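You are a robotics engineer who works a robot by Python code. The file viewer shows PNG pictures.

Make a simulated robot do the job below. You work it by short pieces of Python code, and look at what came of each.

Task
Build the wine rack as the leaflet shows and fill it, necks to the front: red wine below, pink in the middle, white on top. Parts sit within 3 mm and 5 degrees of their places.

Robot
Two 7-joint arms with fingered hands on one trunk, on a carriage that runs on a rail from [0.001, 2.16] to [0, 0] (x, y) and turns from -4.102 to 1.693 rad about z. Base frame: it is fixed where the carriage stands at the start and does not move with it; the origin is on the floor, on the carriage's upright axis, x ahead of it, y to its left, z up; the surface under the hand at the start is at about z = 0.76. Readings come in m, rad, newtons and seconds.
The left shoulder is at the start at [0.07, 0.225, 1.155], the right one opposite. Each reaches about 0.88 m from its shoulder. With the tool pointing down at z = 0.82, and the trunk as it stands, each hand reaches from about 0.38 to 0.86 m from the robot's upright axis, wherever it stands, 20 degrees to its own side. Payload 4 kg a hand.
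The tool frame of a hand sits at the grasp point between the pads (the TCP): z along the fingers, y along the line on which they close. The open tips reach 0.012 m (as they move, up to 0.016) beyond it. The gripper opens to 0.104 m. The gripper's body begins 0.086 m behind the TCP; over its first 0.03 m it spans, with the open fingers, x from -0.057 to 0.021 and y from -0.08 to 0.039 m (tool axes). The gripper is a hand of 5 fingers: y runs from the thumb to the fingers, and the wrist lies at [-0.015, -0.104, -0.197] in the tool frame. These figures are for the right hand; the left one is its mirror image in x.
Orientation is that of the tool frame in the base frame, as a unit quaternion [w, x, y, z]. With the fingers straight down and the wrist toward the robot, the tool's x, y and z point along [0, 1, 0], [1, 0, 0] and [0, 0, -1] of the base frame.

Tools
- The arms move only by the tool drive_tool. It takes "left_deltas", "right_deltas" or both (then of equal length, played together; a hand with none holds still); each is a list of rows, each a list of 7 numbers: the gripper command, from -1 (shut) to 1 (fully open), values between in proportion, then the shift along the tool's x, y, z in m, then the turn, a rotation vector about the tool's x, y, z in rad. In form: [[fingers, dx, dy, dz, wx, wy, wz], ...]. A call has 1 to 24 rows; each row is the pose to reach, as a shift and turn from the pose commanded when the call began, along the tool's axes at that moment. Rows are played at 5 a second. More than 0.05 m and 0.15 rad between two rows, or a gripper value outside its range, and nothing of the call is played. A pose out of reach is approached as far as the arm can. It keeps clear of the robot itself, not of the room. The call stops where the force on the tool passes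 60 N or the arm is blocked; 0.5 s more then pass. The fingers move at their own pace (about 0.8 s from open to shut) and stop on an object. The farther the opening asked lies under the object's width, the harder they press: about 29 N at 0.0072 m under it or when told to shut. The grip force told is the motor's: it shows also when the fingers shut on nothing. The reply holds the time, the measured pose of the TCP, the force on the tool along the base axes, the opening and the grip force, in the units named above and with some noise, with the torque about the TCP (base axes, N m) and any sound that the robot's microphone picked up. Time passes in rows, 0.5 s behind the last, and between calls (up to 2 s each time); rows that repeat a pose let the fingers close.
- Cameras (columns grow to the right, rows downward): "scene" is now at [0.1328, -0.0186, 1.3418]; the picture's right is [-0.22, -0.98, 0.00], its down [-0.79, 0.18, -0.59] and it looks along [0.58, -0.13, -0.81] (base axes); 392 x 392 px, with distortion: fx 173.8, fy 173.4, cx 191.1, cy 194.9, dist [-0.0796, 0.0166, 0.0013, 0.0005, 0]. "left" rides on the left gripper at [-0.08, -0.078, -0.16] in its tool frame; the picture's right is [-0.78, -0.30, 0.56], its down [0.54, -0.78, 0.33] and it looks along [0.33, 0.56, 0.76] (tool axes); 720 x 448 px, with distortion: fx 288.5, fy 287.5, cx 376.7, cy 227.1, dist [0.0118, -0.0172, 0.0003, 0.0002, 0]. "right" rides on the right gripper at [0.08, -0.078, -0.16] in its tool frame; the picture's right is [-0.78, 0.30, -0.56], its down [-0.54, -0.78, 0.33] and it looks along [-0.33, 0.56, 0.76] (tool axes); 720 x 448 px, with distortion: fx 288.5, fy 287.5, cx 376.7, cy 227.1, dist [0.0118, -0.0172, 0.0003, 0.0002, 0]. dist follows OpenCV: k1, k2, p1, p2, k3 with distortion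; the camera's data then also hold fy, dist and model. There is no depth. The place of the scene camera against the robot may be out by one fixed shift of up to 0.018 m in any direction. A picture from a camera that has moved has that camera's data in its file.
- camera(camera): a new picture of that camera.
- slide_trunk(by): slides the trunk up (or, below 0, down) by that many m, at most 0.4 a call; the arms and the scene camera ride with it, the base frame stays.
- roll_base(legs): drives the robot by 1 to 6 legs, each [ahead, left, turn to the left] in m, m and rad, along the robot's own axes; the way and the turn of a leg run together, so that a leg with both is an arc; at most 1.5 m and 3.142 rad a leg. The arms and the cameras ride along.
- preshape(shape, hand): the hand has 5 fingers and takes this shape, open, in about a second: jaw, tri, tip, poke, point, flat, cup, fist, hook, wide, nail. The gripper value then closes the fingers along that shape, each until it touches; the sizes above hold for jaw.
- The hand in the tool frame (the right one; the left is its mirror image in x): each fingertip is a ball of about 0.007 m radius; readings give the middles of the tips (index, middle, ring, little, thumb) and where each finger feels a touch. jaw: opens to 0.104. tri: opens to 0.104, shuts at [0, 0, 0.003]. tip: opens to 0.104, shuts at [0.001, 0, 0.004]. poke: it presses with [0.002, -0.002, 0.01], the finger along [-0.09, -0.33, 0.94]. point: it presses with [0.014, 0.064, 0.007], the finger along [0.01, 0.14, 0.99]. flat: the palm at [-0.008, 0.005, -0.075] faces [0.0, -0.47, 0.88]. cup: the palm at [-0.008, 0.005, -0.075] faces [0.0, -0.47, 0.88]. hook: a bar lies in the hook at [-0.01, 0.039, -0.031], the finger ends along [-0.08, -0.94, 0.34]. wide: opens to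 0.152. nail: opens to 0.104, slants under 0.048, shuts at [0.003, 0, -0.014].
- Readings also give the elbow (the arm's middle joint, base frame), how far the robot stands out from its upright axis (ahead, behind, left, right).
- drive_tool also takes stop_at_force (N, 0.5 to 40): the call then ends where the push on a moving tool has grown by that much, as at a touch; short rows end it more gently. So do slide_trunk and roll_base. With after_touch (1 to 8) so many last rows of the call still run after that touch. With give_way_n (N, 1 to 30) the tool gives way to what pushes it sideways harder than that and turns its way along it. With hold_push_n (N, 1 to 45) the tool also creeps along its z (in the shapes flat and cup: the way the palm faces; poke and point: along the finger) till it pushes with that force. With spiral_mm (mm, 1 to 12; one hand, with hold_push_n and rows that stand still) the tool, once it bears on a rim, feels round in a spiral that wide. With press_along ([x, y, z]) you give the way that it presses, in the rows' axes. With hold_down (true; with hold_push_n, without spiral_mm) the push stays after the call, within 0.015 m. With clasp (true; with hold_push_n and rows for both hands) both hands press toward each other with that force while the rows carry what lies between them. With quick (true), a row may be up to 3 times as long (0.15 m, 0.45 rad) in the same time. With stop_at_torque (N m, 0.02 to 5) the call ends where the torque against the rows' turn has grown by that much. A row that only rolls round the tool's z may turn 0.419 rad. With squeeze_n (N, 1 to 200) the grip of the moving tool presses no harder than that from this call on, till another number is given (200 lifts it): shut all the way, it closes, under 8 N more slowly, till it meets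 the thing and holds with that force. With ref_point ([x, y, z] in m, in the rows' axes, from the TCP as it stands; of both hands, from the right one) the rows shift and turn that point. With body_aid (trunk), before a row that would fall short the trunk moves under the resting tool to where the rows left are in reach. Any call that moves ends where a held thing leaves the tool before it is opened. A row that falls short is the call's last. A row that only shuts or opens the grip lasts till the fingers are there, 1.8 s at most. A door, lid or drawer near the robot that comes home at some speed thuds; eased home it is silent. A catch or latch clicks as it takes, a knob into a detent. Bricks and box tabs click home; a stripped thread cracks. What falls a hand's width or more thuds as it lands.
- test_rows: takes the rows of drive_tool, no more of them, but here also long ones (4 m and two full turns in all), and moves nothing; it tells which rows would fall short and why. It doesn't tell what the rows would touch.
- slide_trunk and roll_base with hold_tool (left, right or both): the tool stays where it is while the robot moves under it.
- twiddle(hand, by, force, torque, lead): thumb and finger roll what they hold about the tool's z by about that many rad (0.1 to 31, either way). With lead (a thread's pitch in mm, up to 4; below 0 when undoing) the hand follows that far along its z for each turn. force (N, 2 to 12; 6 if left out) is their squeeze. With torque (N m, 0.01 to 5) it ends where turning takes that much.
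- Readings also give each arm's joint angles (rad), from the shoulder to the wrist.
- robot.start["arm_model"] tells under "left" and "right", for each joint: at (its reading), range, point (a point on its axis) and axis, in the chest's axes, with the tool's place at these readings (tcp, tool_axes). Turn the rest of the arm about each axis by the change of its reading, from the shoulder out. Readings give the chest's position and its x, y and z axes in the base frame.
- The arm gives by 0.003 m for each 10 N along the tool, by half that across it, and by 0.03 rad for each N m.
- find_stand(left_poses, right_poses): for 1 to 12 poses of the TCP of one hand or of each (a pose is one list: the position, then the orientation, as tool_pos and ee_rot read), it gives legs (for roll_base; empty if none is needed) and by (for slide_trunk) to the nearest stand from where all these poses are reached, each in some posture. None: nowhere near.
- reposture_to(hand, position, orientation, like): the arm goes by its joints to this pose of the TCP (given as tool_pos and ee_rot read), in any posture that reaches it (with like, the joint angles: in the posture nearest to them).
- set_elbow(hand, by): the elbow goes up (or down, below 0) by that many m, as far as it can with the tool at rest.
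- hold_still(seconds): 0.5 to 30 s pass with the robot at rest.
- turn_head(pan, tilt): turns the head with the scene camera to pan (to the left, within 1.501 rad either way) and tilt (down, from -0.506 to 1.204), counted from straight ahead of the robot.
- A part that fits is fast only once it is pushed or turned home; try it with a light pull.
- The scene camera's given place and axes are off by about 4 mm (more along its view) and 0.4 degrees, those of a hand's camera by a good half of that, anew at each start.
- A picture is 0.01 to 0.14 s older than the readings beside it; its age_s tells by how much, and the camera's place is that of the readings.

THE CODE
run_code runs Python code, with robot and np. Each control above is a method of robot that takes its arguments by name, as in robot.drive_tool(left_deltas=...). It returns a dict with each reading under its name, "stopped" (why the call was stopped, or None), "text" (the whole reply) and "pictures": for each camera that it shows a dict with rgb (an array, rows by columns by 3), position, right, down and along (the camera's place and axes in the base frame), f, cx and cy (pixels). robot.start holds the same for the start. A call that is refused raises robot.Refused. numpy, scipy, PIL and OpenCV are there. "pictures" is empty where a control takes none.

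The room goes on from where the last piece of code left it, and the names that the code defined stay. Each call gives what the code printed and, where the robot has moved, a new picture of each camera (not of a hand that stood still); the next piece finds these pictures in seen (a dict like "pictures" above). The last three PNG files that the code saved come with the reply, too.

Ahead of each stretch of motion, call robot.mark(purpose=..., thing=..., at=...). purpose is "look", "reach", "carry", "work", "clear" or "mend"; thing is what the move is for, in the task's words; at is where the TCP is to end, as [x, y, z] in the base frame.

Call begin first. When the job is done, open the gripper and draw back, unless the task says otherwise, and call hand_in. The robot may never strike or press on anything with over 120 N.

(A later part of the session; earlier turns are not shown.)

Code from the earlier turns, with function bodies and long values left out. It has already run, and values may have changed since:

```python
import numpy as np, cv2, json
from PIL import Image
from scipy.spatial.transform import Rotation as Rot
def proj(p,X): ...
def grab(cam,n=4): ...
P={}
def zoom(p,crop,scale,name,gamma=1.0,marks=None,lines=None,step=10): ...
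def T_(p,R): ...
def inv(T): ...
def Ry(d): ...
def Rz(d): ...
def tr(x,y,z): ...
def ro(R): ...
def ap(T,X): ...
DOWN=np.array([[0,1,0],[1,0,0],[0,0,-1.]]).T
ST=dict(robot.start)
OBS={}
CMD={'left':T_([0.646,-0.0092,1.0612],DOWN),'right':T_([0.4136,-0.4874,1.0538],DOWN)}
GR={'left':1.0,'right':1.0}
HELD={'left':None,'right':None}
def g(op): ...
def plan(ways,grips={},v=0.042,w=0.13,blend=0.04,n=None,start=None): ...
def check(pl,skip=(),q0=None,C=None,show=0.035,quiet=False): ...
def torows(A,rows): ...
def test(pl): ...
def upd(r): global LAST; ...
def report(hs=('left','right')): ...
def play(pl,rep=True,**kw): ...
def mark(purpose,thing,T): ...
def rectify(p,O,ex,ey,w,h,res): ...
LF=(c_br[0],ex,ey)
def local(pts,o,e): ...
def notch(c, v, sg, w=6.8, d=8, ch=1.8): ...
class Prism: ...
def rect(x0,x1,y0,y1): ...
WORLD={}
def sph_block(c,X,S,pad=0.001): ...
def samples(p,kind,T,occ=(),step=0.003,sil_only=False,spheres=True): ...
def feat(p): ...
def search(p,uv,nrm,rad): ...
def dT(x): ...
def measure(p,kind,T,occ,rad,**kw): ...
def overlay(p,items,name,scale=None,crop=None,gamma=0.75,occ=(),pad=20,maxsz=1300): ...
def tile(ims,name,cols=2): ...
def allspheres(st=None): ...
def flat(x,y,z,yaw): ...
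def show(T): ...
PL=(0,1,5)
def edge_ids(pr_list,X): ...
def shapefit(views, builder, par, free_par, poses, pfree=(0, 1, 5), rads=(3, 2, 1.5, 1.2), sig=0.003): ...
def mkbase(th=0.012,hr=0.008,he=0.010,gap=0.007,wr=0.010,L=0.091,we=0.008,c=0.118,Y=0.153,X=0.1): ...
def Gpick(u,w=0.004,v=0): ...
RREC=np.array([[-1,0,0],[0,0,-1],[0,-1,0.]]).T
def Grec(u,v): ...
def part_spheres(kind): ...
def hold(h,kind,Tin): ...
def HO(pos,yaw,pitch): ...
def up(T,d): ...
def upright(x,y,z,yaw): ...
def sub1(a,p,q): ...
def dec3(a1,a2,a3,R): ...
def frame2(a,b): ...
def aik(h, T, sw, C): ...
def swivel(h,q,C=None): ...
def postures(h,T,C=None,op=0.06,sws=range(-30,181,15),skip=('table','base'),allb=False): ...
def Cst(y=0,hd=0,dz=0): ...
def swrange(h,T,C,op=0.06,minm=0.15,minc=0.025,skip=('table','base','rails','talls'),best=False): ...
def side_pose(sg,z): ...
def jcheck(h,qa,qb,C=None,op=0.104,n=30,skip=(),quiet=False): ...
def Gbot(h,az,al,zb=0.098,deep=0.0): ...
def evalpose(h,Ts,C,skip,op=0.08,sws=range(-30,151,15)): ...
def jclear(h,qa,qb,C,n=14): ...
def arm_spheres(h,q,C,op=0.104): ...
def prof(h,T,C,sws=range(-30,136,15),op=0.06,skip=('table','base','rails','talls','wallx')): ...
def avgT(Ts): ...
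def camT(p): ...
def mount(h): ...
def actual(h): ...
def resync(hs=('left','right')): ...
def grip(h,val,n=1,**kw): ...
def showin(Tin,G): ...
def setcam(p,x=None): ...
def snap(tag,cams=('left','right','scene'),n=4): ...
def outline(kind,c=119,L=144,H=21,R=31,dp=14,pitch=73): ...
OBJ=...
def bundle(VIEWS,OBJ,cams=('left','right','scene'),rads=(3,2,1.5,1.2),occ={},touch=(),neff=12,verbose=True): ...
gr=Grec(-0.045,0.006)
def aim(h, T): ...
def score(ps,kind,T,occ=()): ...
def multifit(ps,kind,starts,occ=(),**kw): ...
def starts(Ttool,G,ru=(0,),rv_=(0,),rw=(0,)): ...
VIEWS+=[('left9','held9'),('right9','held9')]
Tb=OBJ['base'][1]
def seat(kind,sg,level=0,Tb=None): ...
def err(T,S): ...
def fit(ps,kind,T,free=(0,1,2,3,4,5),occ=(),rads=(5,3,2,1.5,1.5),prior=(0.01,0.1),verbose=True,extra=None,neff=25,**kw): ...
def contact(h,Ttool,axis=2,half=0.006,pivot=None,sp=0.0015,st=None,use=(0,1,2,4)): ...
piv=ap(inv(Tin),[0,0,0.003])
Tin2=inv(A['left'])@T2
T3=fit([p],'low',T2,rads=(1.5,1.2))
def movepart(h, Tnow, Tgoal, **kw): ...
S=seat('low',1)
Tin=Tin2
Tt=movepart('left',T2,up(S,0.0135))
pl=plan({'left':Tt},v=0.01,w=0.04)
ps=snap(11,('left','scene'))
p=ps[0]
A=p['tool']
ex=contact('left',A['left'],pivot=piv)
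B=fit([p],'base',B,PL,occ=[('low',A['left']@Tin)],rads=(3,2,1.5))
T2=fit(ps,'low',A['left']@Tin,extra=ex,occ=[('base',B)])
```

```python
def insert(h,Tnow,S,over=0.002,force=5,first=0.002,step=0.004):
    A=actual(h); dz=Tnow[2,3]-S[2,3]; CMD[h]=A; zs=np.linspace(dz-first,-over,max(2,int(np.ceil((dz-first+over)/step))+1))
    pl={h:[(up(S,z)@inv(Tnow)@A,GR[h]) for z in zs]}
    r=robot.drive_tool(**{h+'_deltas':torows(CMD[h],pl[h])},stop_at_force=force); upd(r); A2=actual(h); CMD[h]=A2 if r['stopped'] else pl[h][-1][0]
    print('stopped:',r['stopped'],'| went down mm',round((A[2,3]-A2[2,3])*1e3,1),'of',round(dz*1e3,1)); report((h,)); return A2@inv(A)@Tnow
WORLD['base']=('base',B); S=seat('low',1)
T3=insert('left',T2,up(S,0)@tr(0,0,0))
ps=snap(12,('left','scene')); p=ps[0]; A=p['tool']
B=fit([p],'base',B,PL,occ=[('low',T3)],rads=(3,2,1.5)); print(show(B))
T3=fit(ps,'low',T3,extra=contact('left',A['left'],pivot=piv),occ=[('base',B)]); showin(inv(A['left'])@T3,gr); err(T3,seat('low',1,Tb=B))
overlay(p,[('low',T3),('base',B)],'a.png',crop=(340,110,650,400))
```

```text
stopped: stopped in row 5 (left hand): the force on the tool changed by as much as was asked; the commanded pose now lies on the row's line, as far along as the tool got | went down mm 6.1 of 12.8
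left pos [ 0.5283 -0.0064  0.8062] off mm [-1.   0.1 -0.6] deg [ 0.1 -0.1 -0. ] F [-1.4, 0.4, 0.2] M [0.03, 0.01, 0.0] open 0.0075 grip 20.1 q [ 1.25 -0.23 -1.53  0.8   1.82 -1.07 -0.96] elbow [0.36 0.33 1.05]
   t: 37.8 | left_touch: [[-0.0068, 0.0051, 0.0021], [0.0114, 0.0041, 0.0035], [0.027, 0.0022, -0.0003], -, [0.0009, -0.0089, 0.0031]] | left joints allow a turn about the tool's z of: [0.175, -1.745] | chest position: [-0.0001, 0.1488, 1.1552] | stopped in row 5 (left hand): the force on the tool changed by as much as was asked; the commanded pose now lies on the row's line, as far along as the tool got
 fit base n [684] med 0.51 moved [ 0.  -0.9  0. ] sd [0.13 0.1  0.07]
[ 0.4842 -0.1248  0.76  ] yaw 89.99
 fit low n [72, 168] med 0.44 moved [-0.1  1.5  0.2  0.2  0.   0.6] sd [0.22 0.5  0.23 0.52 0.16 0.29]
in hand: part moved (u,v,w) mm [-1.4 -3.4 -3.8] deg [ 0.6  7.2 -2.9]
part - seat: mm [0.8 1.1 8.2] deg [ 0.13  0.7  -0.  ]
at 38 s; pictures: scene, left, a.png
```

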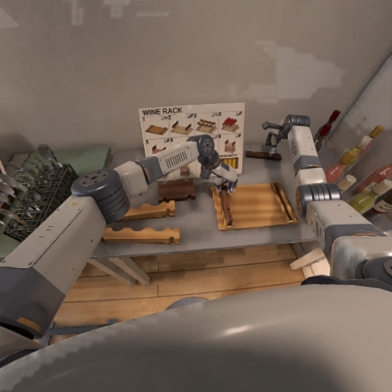

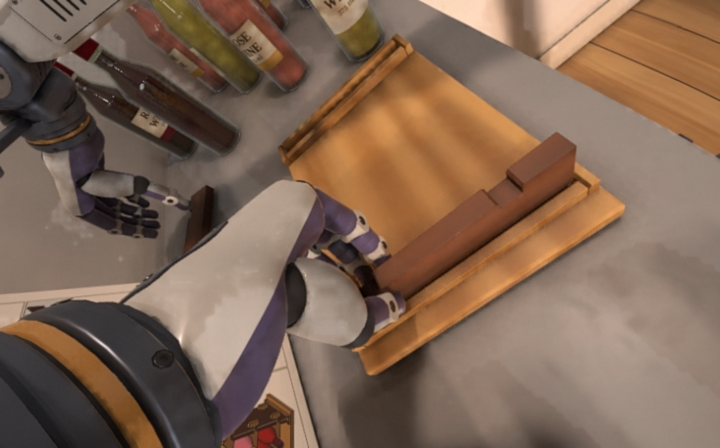

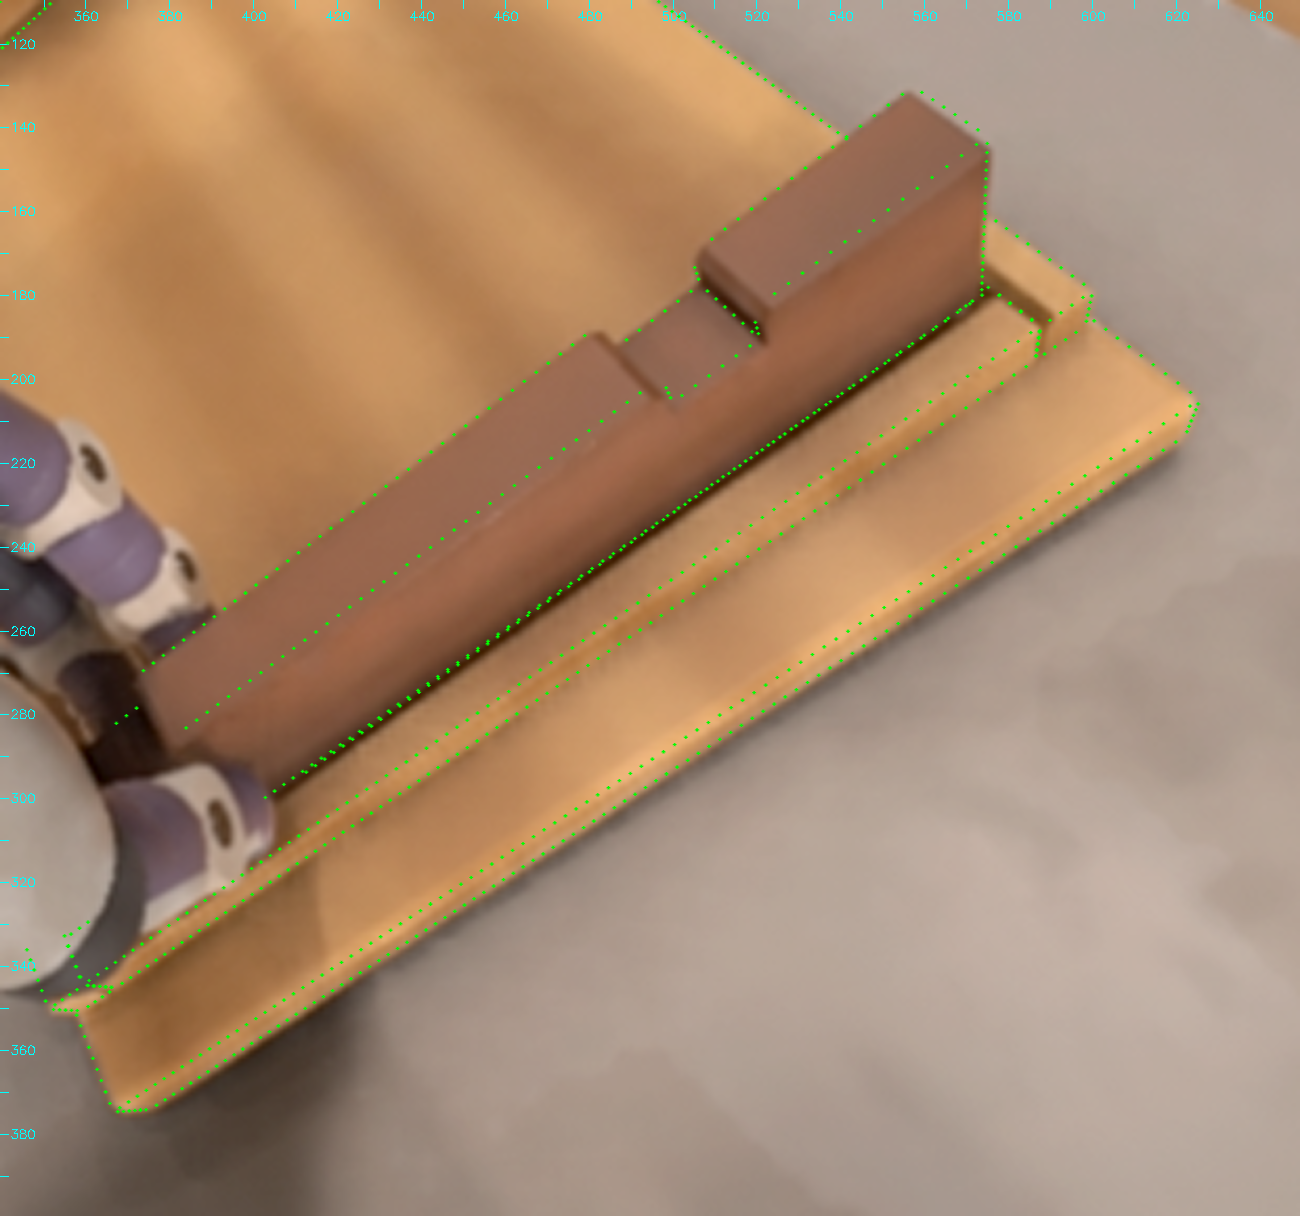

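```python
p=grab('left',12); p.update(T0=camT(p),cam='left'); setcam(p)
tile([zoom(p,(535,140,630,235),8,None,0.7),zoom(P['left11'],(535,140,630,235),8,None,0.7),zoom(p,(335,280,430,375),8,None,0.7),zoom(p,(365,20,460,115),8,None,0.7)],'a.png')
O,ex_,ey_=LF
Image.fromarray(rectify(P['right5'],O-0.11*ex_-0.08*ey_,ex_,ey_,0.11,0.08,0.00008)).save('b.png')
```

```text
at 38 s; pictures: a.png, b.png
```

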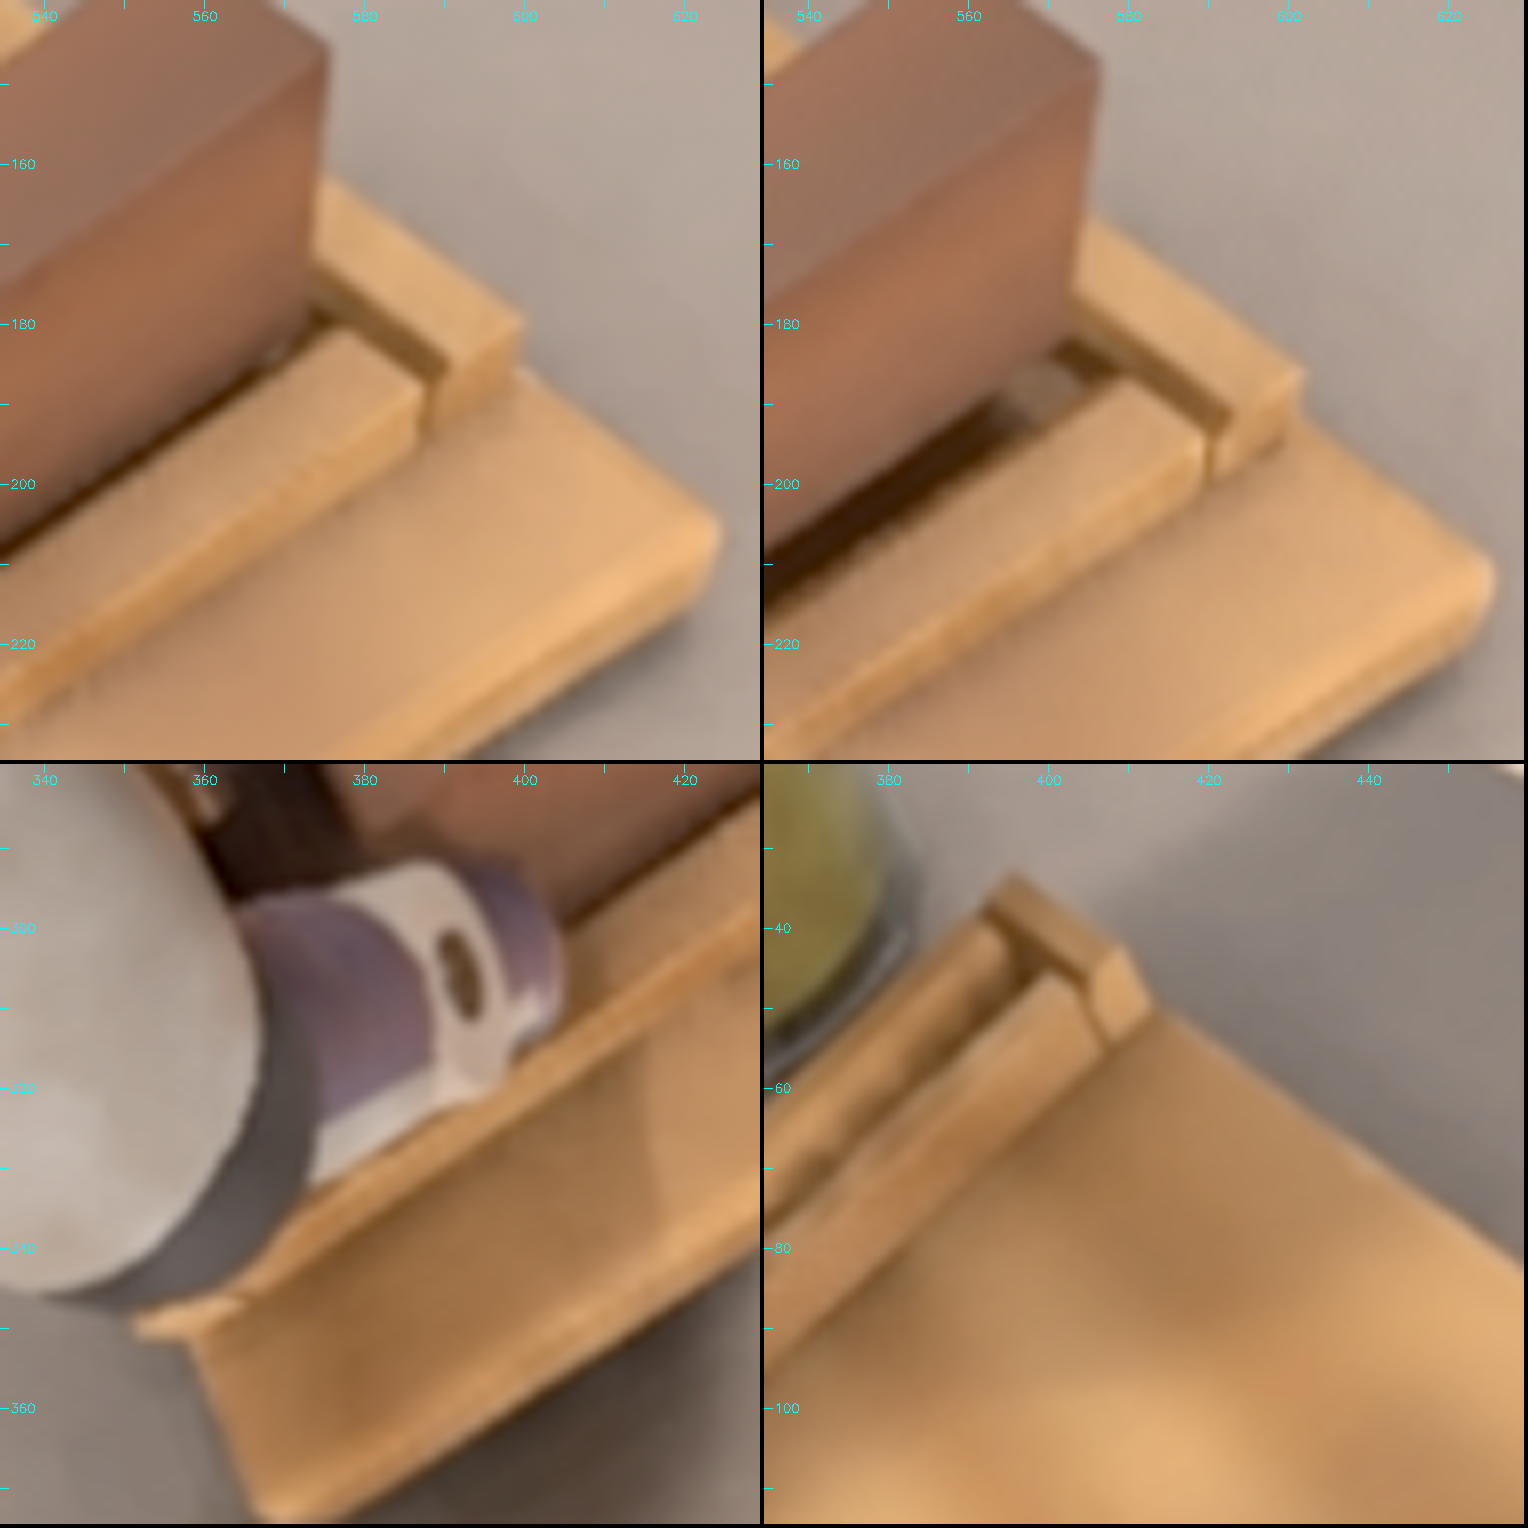

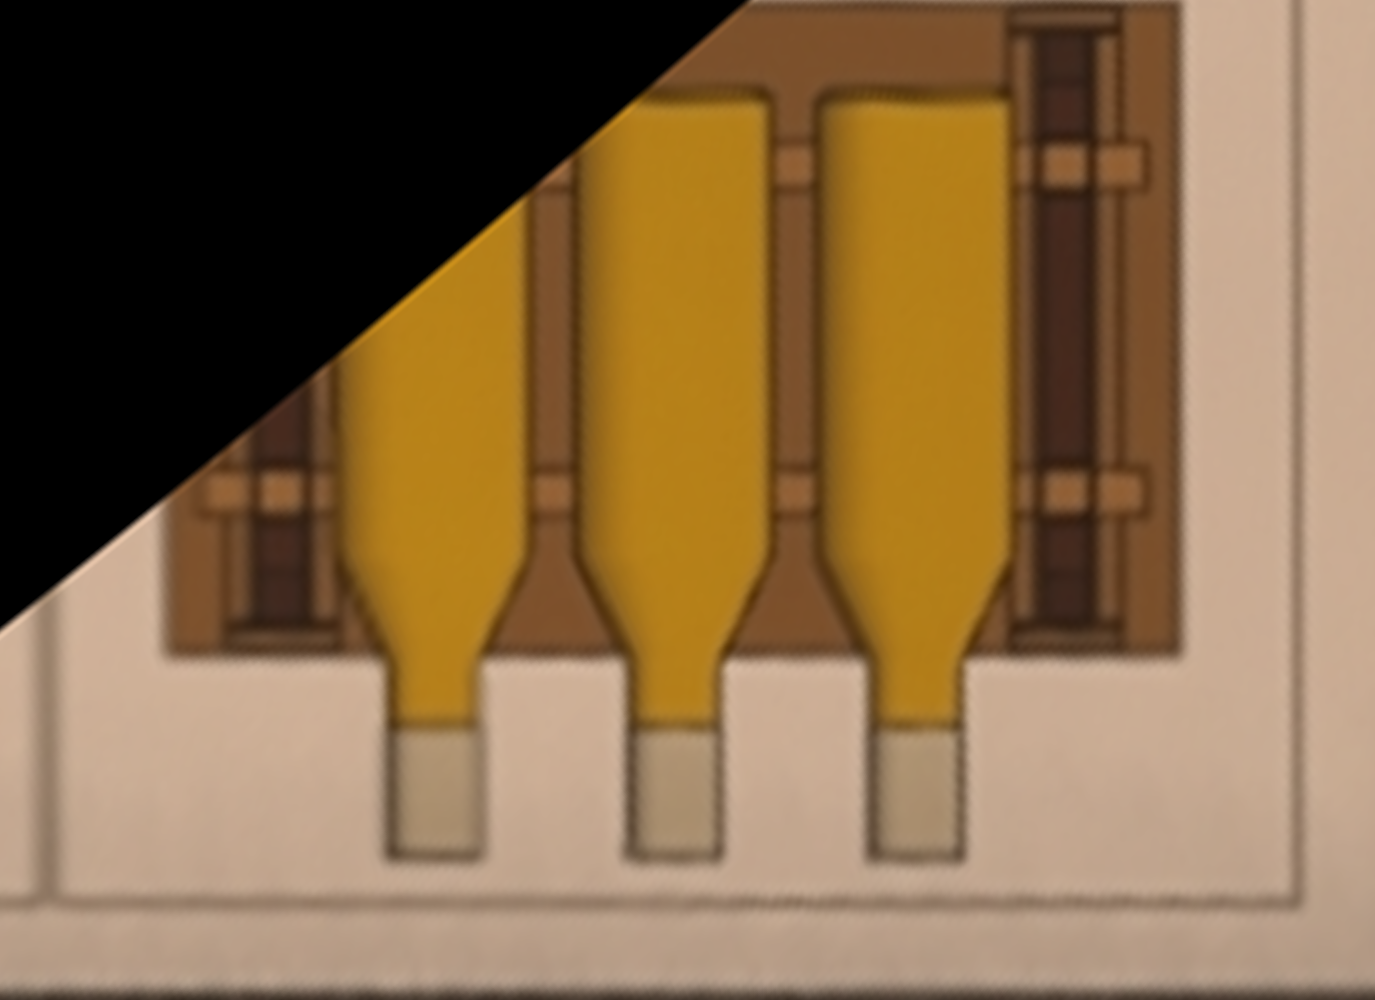

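```python
def press(h,F,n=6,shift=(0,0,0),**kw):
    A=actual(h); d=A[:3,:3].T@np.array(shift,float); dn=A[:3,:3].T@np.array([0,0,-1.])
    rows=[[GR[h]]+list(map(float,d))+[0,0,0]]*n
    r=robot.drive_tool(**{h+'_deltas':rows},hold_push_n=F,press_along=[float(x) for x in dn],**kw); upd(r); A2=actual(h); CMD[h]=A2
    print('stopped:',r['stopped'],'| moved mm',((A2[:3,3]-A[:3,3])*1e3).round(1)); report((h,)); return A2@inv(A)
mark('work','low side',up(CMD['left'],-0.008))
D=press('left',7)
ps=snap(13,('left','scene')); p=ps[0]; A=p['tool']
B=fit([p],'base',B,PL,occ=[('low',D@T3)],rads=(3,2,1.5)); print(show(B))
T3=fit(ps,'low',D@T3,extra=contact('left',A['left'],pivot=piv),occ=[('base',B)]); showin(inv(A['left'])@T3,gr); err(T3,seat('low',1,Tb=B))
overlay(p,[('low',T3),('base',B)],'a.png',crop=(340,110,650,400))
```

```text
stopped: None | moved mm [ 0.1 -2.1 -6.9]
left pos [ 0.5299 -0.0078  0.8002] off mm [0.5 0.8 0.3] deg [-0.  -0.1 -0.1] F [-2.0, 2.6, 6.3] M [0.08, -0.04, -0.06] open 0.0075 grip 19.9 q [ 1.24 -0.24 -1.52  0.78  1.81 -1.06 -0.97] elbow [0.36 0.32 1.05]
   t: 39.2 | left_mean force: [-1.73, 2.72, 2.8] | left_touch: [[-0.0068, 0.0061, 0.0034], [0.0109, 0.0037, 0.0029], [0.0268, 0.0019, -0.0011], -, [0.0018, -0.0093, 0.0035]] | right_mean force: [-0.24, 0.08, -0.03] | left joints allow a turn about the tool's z of: [0.175, -1.745] | chest position: [-0.0005, 0.1497, 1.1552]
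 fit base n [711] med 0.44 moved [ 0.7 -0.8  0.1] sd [0.13 0.1  0.07]
[ 0.485  -0.1257  0.76  ] yaw 90.08
 fit low n [74, 178] med 0.40 moved [-0.   1.3  0.3  0.2  0.  -0.2] sd [0.22 0.51 0.23 0.77 0.16 0.29]
in hand: part moved (u,v,w) mm [-1.3 -2.1 -3.6] deg [ 0.8  7.2 -3.2]
part - seat: mm [0.3 0.1 2.4] deg [-0.06  0.29 -0.08]
at 39 s; pictures: scene, left, a.png
```

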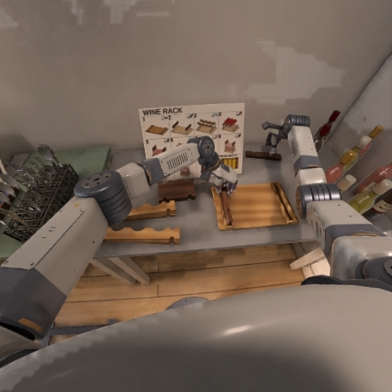

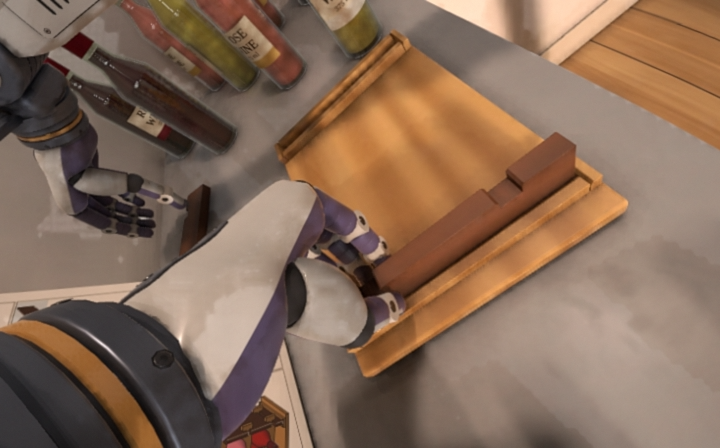

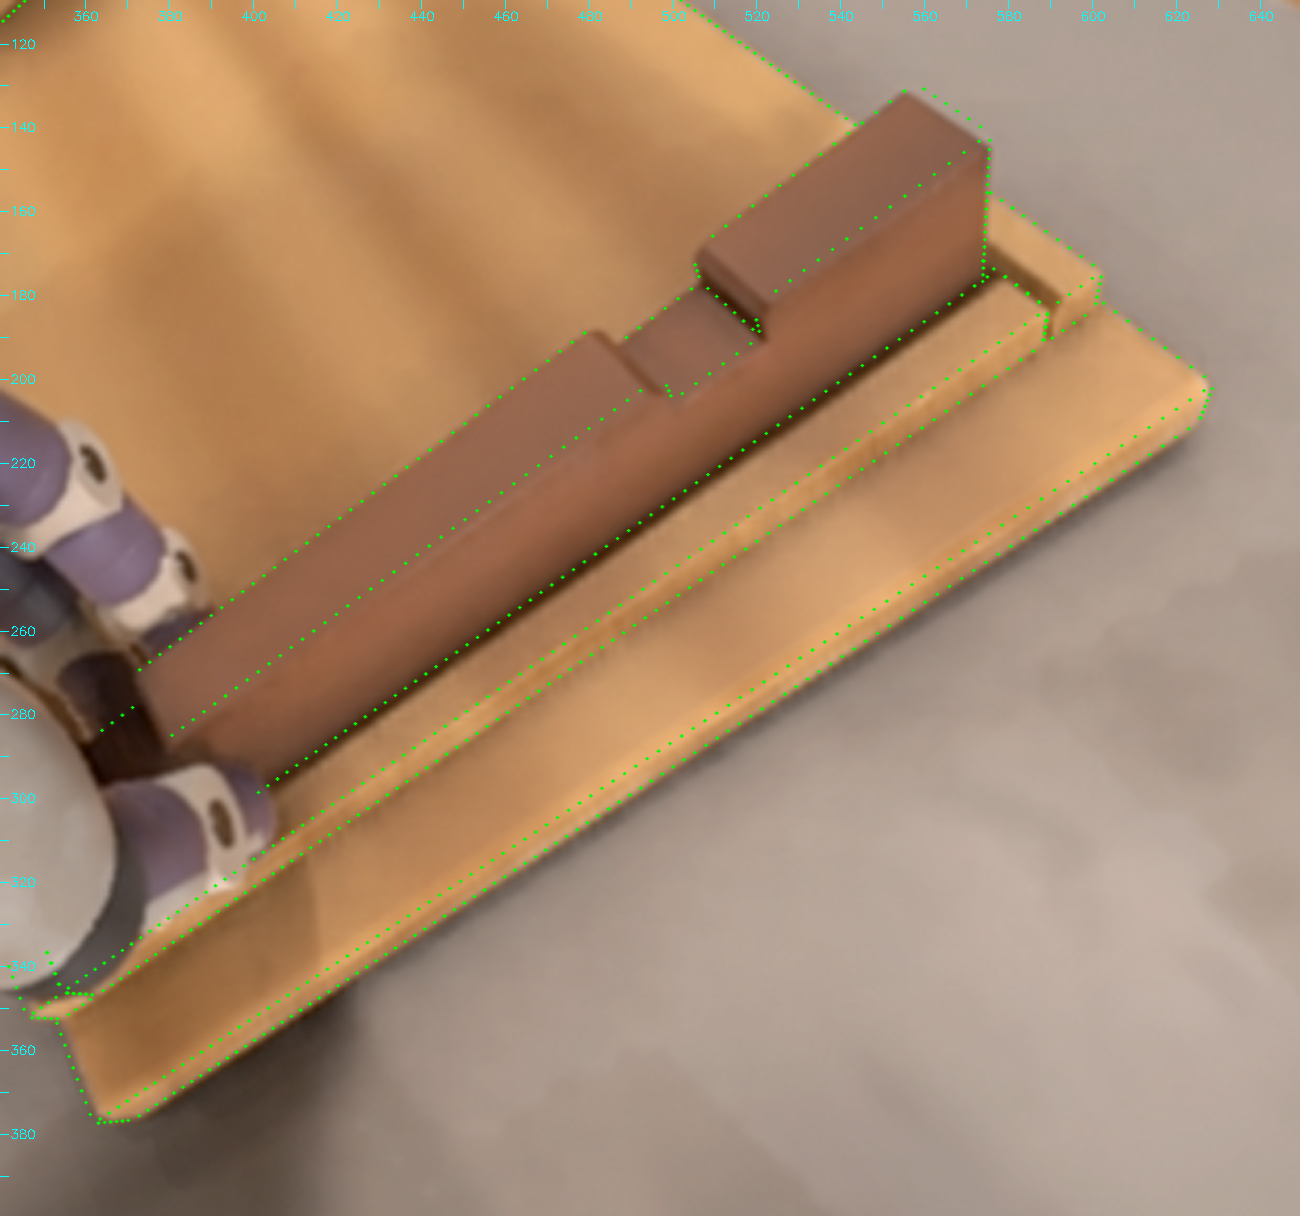

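```python
WORLD['base']=('base',B); HELD['left']=None
p=P['right10']; Tf=fit([p],'low',OBJ['lowF'][1],PL); print(show(Tf),show(OBJ['lowF'][1]))
gp=Gpick(0.011,0.005); Tg=Tf@gp
H=HO((0.55,0.03,0.97),10,68); gr=Grec(-0.04,0.006)@ro(Rz(0))
def addpart(name,kind,T):
    WORLD[name]=(kind,T); L,Hh={'low':(0.09,0.02),'tall':(0.075,0.045),'rail':(0.144,0.021)}[kind]; OBS[name]=('box',T,np.array([L,Hh,0.006]))
addpart('lowL','low',seat('low',1))
L0_=CMD['left']; mark('clear','low side',up(L0_,0.06))
play({'left':[(up(L0_,0.0008),g(0.036))]*2},rep=False)
resync(('right',))
pl=plan({'left':[up(L0_,0.09),H@gr@tr(0,0,-0.07)],'right':Tg},{'left':g(0.04)},blend=0.05); check(pl,skip=('table',))
if test(pl):
    mark('reach','low side',Tg); play(pl); A=actual('right'); print((inv(Tg)@A)[:3,3]*1e3)
```

```text
fit low n [138] med 0.18 moved [-0.6 -2.8  0. ] sd [0.11 0.12 0.13]
[ 0.7729 -0.2694  0.766 ] yaw -11.94 [ 0.7755 -0.2706  0.766 ] yaw -11.94
rows 19 self (0.14, 'finger0.3', 'fore', 2)
  left margin 0.17 err 0.0000 0.000 q [ 1.81 -0.17 -1.6   1.    1.56 -1.55  1.21] elbow [0.37 0.35 1.23]
  right margin 0.69 err 0.0000 0.000 q [ 0.84  0.52 -0.04  0.72  0.38 -0.97 -0.01] elbow [ 0.35 -0.2   0.97]
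  near: [('l', 'lowL', 0.01, 'thumb.0', 0), ('l', 'base', 0.019, 'finger1.0', 0)]
  test: every row is in reach
left pos [0.5721 0.0757 1.0371] off mm [ 1.   1.4 -3.4] deg [0.  0.2 0.1] F [-0.2, 0.4, 1.1] M [0.01, -0.02, 0.0] open 0.0387 grip 0.0 q [ 1.84 -0.17 -1.66  1.    1.62 -1.51  1.21] elbow [0.37 0.35 1.24]
right pos [ 0.7723 -0.2811  0.7716] off mm [ 1.7 -0.9  0.6] deg [-0.1 -0.2  0. ] F [-0.3, -0.3, 0.4] M [-0.03, -0.06, -0.02] open 0.0623 grip 0.0 q [ 0.84  0.51 -0.03  0.72  0.36 -0.97 -0.02] elbow [ 0.36 -0.2   0.97]
   t: 46.1 | right_touch: [-, [-0.0079, 0.0373, 0.012], -, -, -] | left joints allow a turn about the tool's z of: [1.745, -0.349] | right joints allow a turn about the tool's z of: [0.873, -0.524] | chest position: [0.0001, 0.1484, 1.1554]
[-0.556   1.9409  0.7428]
at 46 s; pictures: scene, right, left
```

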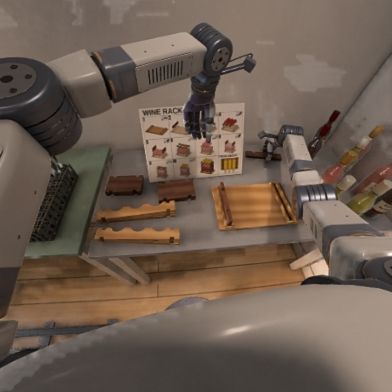

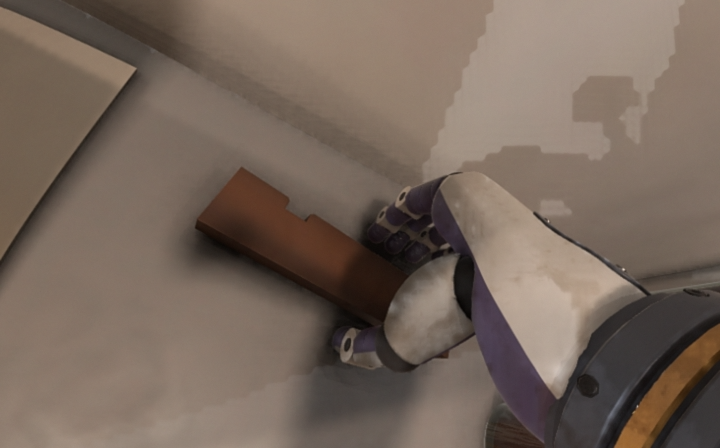

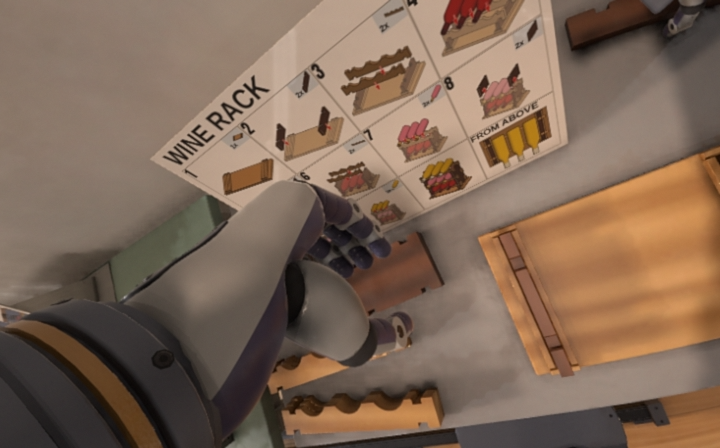

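```python
ps=snap(14,('left','scene','right')); p=ps[0]
B=fit(ps[:2],'base',B,PL,occ=[('low',seat('low',1))],rads=(3,2,1.5)); print(show(B))
T3=fit(ps[:2],'low',seat('low',1,Tb=B),occ=[('base',B)],rads=(3,2,1.5),prior=(0.003,0.03)); err(T3,seat('low',1,Tb=B))
overlay(p,[('low',T3),('base',B)],'a.png',crop=(460,200,620,390))
WORLD['base']=('base',B)
play({'right':[(up(CMD['right'],0.0006),-1)]},squeeze_n=20)
hold('right','low',inv(gp))
pl=plan({'right':[up(CMD['right'],0.10),H@gp]},blend=0.1); check(pl,skip=('table',),show=0.05)
```

```text
fit base n [540, 1183] med 0.47 moved [0.6 0.  0. ] sd [0.14 0.15 0.08]
[ 0.4855 -0.1256  0.76  ] yaw 90.10
 fit low n [165, 194] med 0.40 moved [-0.1  0.6 -0.7 -0.7 -0.3 -0.4] sd [0.2  0.78 0.24 0.73 0.12 0.6 ]
part - seat: mm [ 0.1 -0.7  0.6] deg [ 0.71 -0.38 -0.26]
right pos [ 0.7721 -0.2811  0.7716] off mm [ 1.5 -0.9 -0. ] deg [-0.1 -0.2  0. ] F [0.5, 0.0, 0.8] M [0.01, 0.0, -0.01] open 0.0412 grip 0.1 q [ 0.84  0.51 -0.03  0.72  0.36 -0.97 -0.01] elbow [ 0.36 -0.2   0.97]
   t: 47.1 | right joints allow a turn about the tool's z of: [0.873, -0.524] | chest position: [0.0002, 0.1484, 1.1554]
rows 14 self (0.043, 'thumb.0', 'finger0.2', 13)
  right margin 0.23 err 0.0000 0.000 q [-0.24  0.08 -0.04  2.28 -0.16 -0.22  0.23] elbow [ 0.04 -0.1   0.82]
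  near: [('r', 'leaf', -0.007, 'held', 4), ('r', 'leafback', 0.032, 'held', 3), ('r', 'w1', 0.049, 'fore', 3)]
at 47 s; pictures: scene, right, a.png
```

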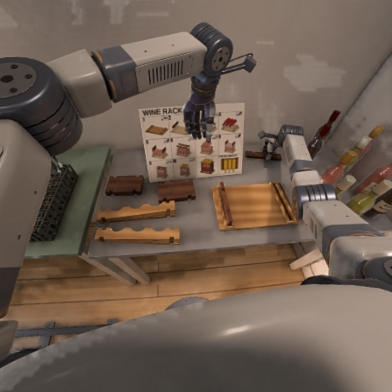

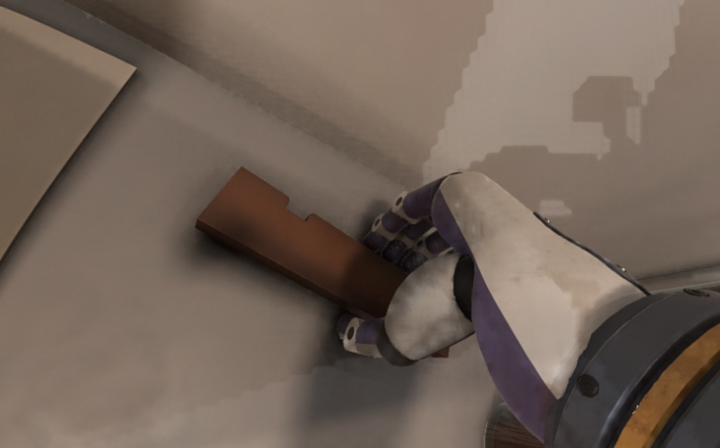

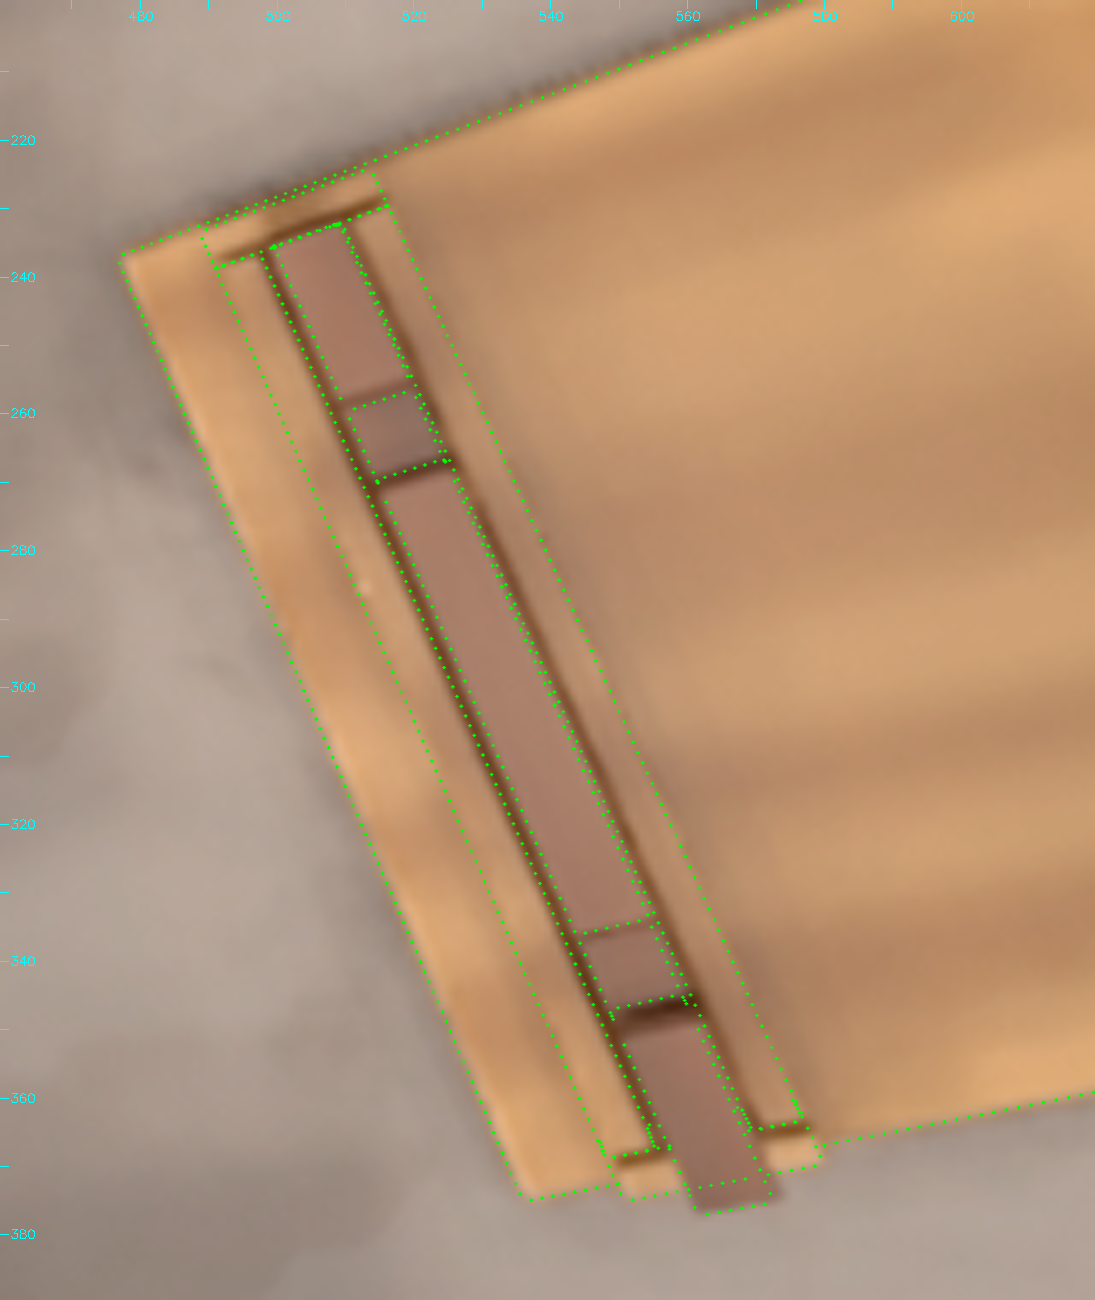

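```python
grip('right',-1)
if ST['right_grip_force']>15 and ST['right_opening']>0.025:
    R0_=CMD['right']
    pl=plan({'right':[up(R0_,0.07),T_([0.63,-0.22,0.91],Rz(0)@Ry(-30)@DOWN),H@gp]},blend=0.08); check(pl,skip=('table',),show=0.05)
    if test(pl):
        mark('carry','low side',H@gp); play(pl)
        ps=snap(15); A=ps[0]['tool']
        T1=multifit(ps[:2],'low',starts(A['right'],gp,(0,),(0,),(-3,0)),extra=contact('right',A['right'],axis=1,half=0.02)); showin(inv(A['right'])@T1,gp)
        tile([overlay(q,[('low',T1)],None,maxsz=750) for q in ps[:2]],'a.png')
```

```text
right pos [ 0.7711 -0.2802  0.7738] off mm [ 0.5 -0.   2.2] deg [-0.1 -0.1  0. ] F [-0.6, 0.0, 0.3] M [0.01, -0.02, 0.0] open 0.0324 grip 19.8 q [ 0.84  0.51 -0.03  0.72  0.36 -0.97 -0.01] elbow [ 0.35 -0.2   0.97]
   t: 47.8 | left_mean force: [0.13, 0.27, -0.14] | right_mean force: [0.19, 0.22, 0.12] | right_touch: [[0.0064, 0.0185, 0.0045], [-0.011, 0.018, 0.0035], [-0.0289, 0.0179, -0.0004], -, [0.0008, -0.022, 0.0027]] | right joints allow a turn about the tool's z of: [0.873, -0.524] | chest position: [-0.0, 0.1484, 1.1554]
rows 14 self (0.043, 'thumb.0', 'finger0.2', 13)
  right margin 0.22 err 0.0000 0.000 q [-0.24  0.04 -0.01  2.28  0.04 -0.21 -0.  ] elbow [ 0.04 -0.09  0.82]
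  near: [('r', 'leaf', 0.022, 'held', 4), ('r', 'w1', 0.028, 'fore', 4)]
  test: every row is in reach
right pos [0.5506 0.0179 0.9759] off mm [ 3.3 -0.5  4. ] deg [-0.2  0.   0.3] F [-0.2, 0.5, -1.3] M [-0.02, -0.03, -0.03] open 0.0299 grip 19.7 q [-0.22  0.04 -0.01  2.29  0.05 -0.23 -0.  ] elbow [ 0.05 -0.08  0.82]
   t: 51.3 | right_touch: [[0.0064, 0.0183, 0.0038], [-0.0105, 0.0187, 0.0046], [-0.027, 0.0167, 0.0], -, [-0.0008, -0.0219, 0.0034]] | right joints allow a turn about the tool's z of: [0.175, -4.887] | chest position: [0.0007, 0.1482, 1.1554]
scores [np.float64(0.65), np.float64(0.65)]
 fit low n [106, 135] med 0.27 moved [ 0.1 -0.   0.   0.   0.  -0. ] sd [0.09 0.07 0.06 0.22 0.07 0.08]
in hand: part moved (u,v,w) mm [ 0.6 -1.8  0.5] deg [-1.9 -0.7 -1.8]
at 51 s; pictures: scene, right, a.png
```

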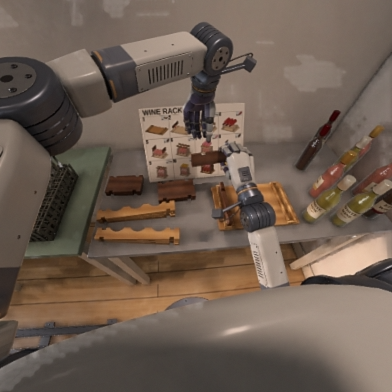

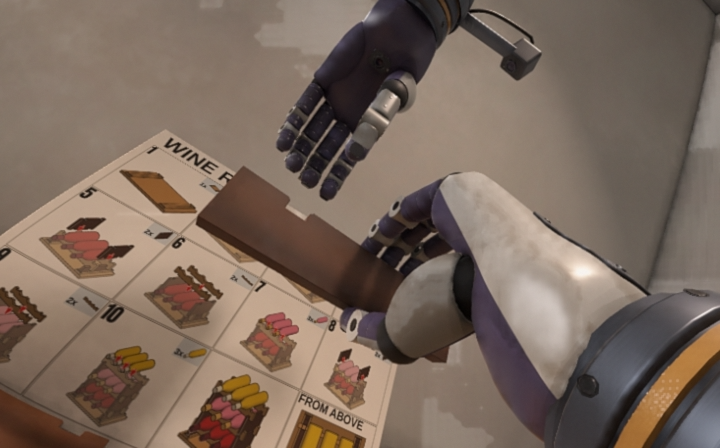

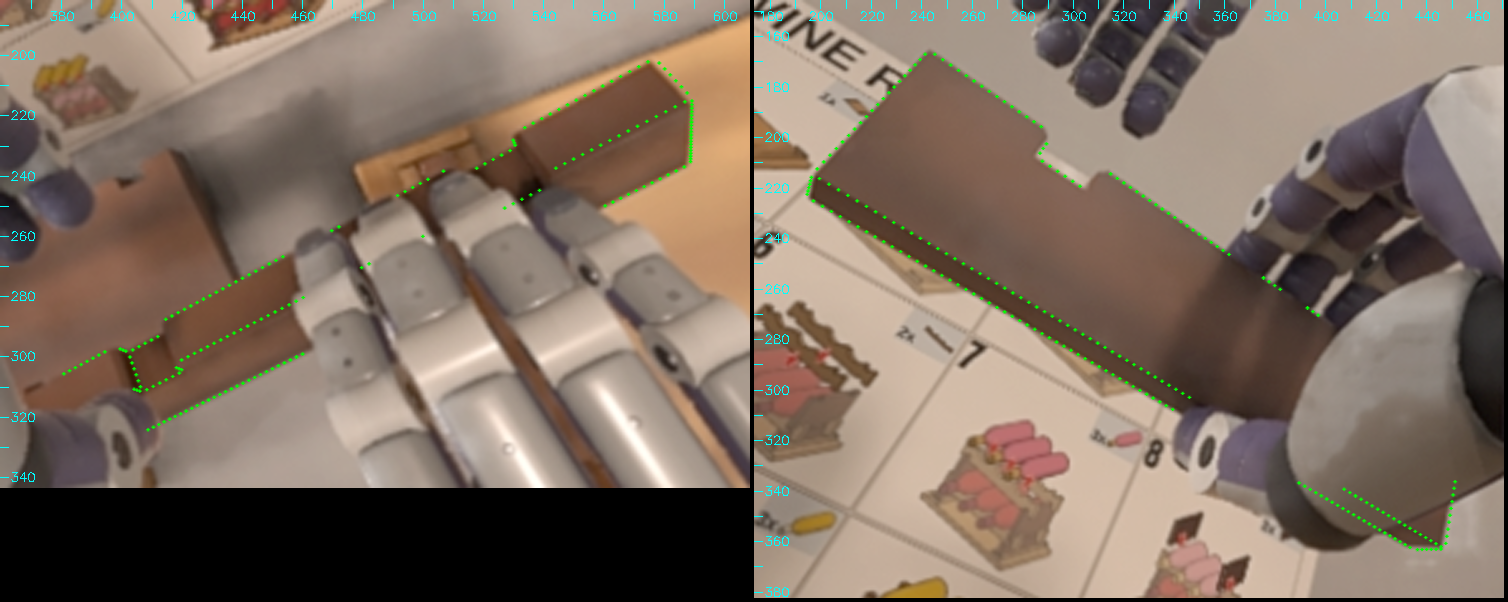

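```python
OBJ['held15']=['low',T1,range(6)]; VIEWS+=[('left15','held15'),('right15','held15')]
def Grec(u,v,yaw=0): return T_([u,v,0],Ry(yaw)@RREC)
def handover(giver,taker,T1,gr,open_g,back=0.06,side=-0.01,thing='part',squeeze=20):
    Tr=T1@gr; resync()
    pl=plan({taker:[Tr@tr(0,0,-0.03),Tr]},v=0.022,blend=0.02); check(pl)
    if not test(pl): return False
    mark('reach',thing,Tr)
    if not play(pl,rep=False): return False
    print('taker off',((inv(Tr)@actual(taker))[:3,3]*1e3).round(1))
    grip(taker,-1,squeeze_n=squeeze)
    tc=ST.get(taker+'_touch') or [None]*5
    if ST[taker+'_grip_force']<0.7*squeeze or tc[4] is None or tc[0] is None or ST[taker+'_opening']<0.004: print('grip not sure'); return False
    HELD[giver]=None; Tb1=CMD[giver]@tr(side,0,-back); mark('clear',thing,Tb1)
    pl={giver:[(CMD[giver],g(open_g))]*2}; GR[giver]=g(open_g); pl[giver]+=plan({giver:Tb1},v=0.03)[giver]
    return play(pl)
gr=Grec(-0.036,0.006,-7)
if handover('right','left',T1,gr,0.062,thing='low side'):
    ps=snap(16); A=ps[0]['tool']
    T2=multifit(ps[:2],'low',starts(A['left'],gr,(0,),(-2,2,5),(-3,0)),extra=contact('left',A['left'])); Tin=inv(A['left'])@T2; showin(Tin,gr)
    tile([overlay(q,[('low',T2)],None,maxsz=750) for q in ps[:2]],'a.png')
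```

```text
rows 5 self (0.024, 'thumb.2', 'finger0.2', 4)
  left margin 0.24 err 0.0000 0.000 q [ 1.73 -0.12 -1.66  1.14  1.56 -1.42  1.18] elbow [0.38 0.36 1.21]
  near: []
  test: every row is in reach
taker off [-1.7 -1.   1.7]
left pos [0.5486 0.0659 0.9755] off mm [-0.7  0.7 -1.5] deg [ 0.1 -0.1 -0.2] F [1.7, 1.4, 0.0] M [0.04, -0.07, 0.04] open 0.0038 grip 19.6 q [ 1.71 -0.12 -1.64  1.14  1.53 -1.44  1.18] elbow [0.37 0.37 1.2 ]
   t: 54.7 | left_mean force: [0.46, 0.36, -0.12] | left_touch: [[-0.0097, 0.0048, 0.0057], [0.01, 0.0014, 0.0036], [0.0273, -0.0009, 0.0005], -, [-0.0015, -0.0099, 0.0031]] | right_mean force: [-0.32, -0.46, -0.25] | right_touch: [[0.0073, 0.0173, 0.0038], [-0.0103, 0.0178, 0.0045], [-0.0273, 0.0184, 0.0002], -, [-0.0014, -0.0217, 0.003]] | left joints allow a turn about the tool's z of: [1.745, -0.524] | chest position: [0.0002, 0.1483, 1.1523]
grip not sure
at 55 s; pictures: scene, left
```

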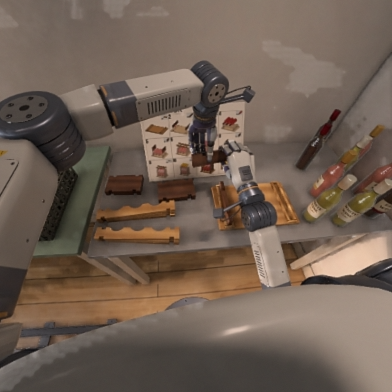

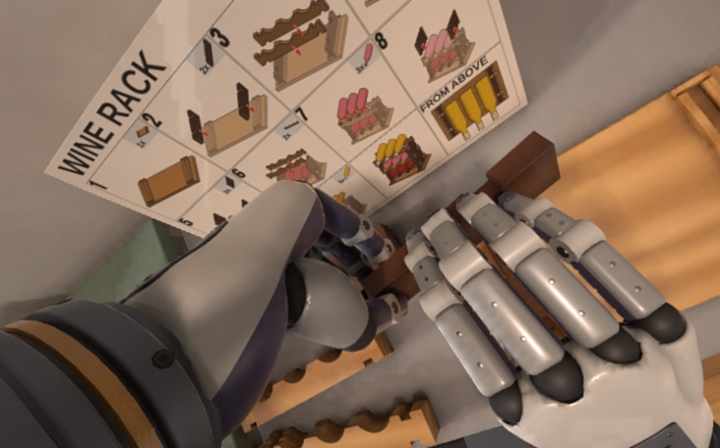

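```python
def letgo(giver,open_g,back=0.06,side=-0.01,thing='part'):
    HELD[giver]=None; Tb1=CMD[giver]@tr(side,0,-back); mark('clear',thing,Tb1)
    pl={giver:[(CMD[giver],g(open_g))]*2}; GR[giver]=g(open_g); pl[giver]+=plan({giver:Tb1},v=0.03)[giver]
    return play(pl)
def take(taker,Tr,thing='part',squeeze=20):
    resync(); pl=plan({taker:[Tr@tr(0,0,-0.03),Tr]},v=0.022,blend=0.02); check(pl)
    if not test(pl): return False
    mark('reach',thing,Tr)
    if not play(pl,rep=False): return False
    print('taker off',((inv(Tr)@actual(taker))[:3,3]*1e3).round(1))
    grip(taker,-1,squeeze_n=squeeze)
    tc=ST.get(taker+'_touch') or [None]*5
    ok=ST[taker+'_grip_force']>0.7*squeeze and tc[4] is not None and tc[0] is not None and tc[0][1]-tc[4][1]>0.009
    if not ok: print('grip not sure')
    return ok
letgo('right',0.062,thing='low side')
ps=snap(16); A=ps[0]['tool']
T2=multifit(ps[:2],'low',starts(A['left'],gr,(0,),(-2,2,5),(-3,0)),extra=contact('left',A['left'])); Tin=inv(A['left'])@T2; showin(Tin,gr)
tile([overlay(q,[('low',T2)],None,maxsz=750) for q in ps[:2]],'a.png')
```

```text
right pos [ 0.496  -0.0014  0.9966] off mm [-1.9 -0.3 -0.1] deg [-0.   0.1  0.2] F [-0.2, -0.4, 0.0] M [-0.03, 0.01, -0.02] open 0.0618 grip 0.0 q [-0.38  0.08  0.04  2.48  0.08 -0.27  0.02] elbow [-0.   -0.11  0.83]
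   t: 57.1 | left_touch: [[-0.0059, 0.0061, 0.0055], [0.01, 0.0025, 0.0047], [0.0259, -0.001, 0.0004], -, [-0.0007, -0.0099, 0.0037]] | right joints allow a turn about the tool's z of: [0.175, -2.618] | chest position: [0.0001, 0.1483, 1.1523]
scores [np.float64(0.61), np.float64(0.61), np.float64(0.61), np.float64(0.61), np.float64(0.61), np.float64(0.59)]
 fit low n [140, 140] med 0.19 moved [-0. -0. -0.  0. -0. -0.] sd [0.13 0.06 0.06 0.21 0.08 0.07]
in hand: part moved (u,v,w) mm [-1.6 -0.4 -0.1] deg [-3.6  5.8 -1.1]
at 57 s; pictures: scene, right, a.png
```

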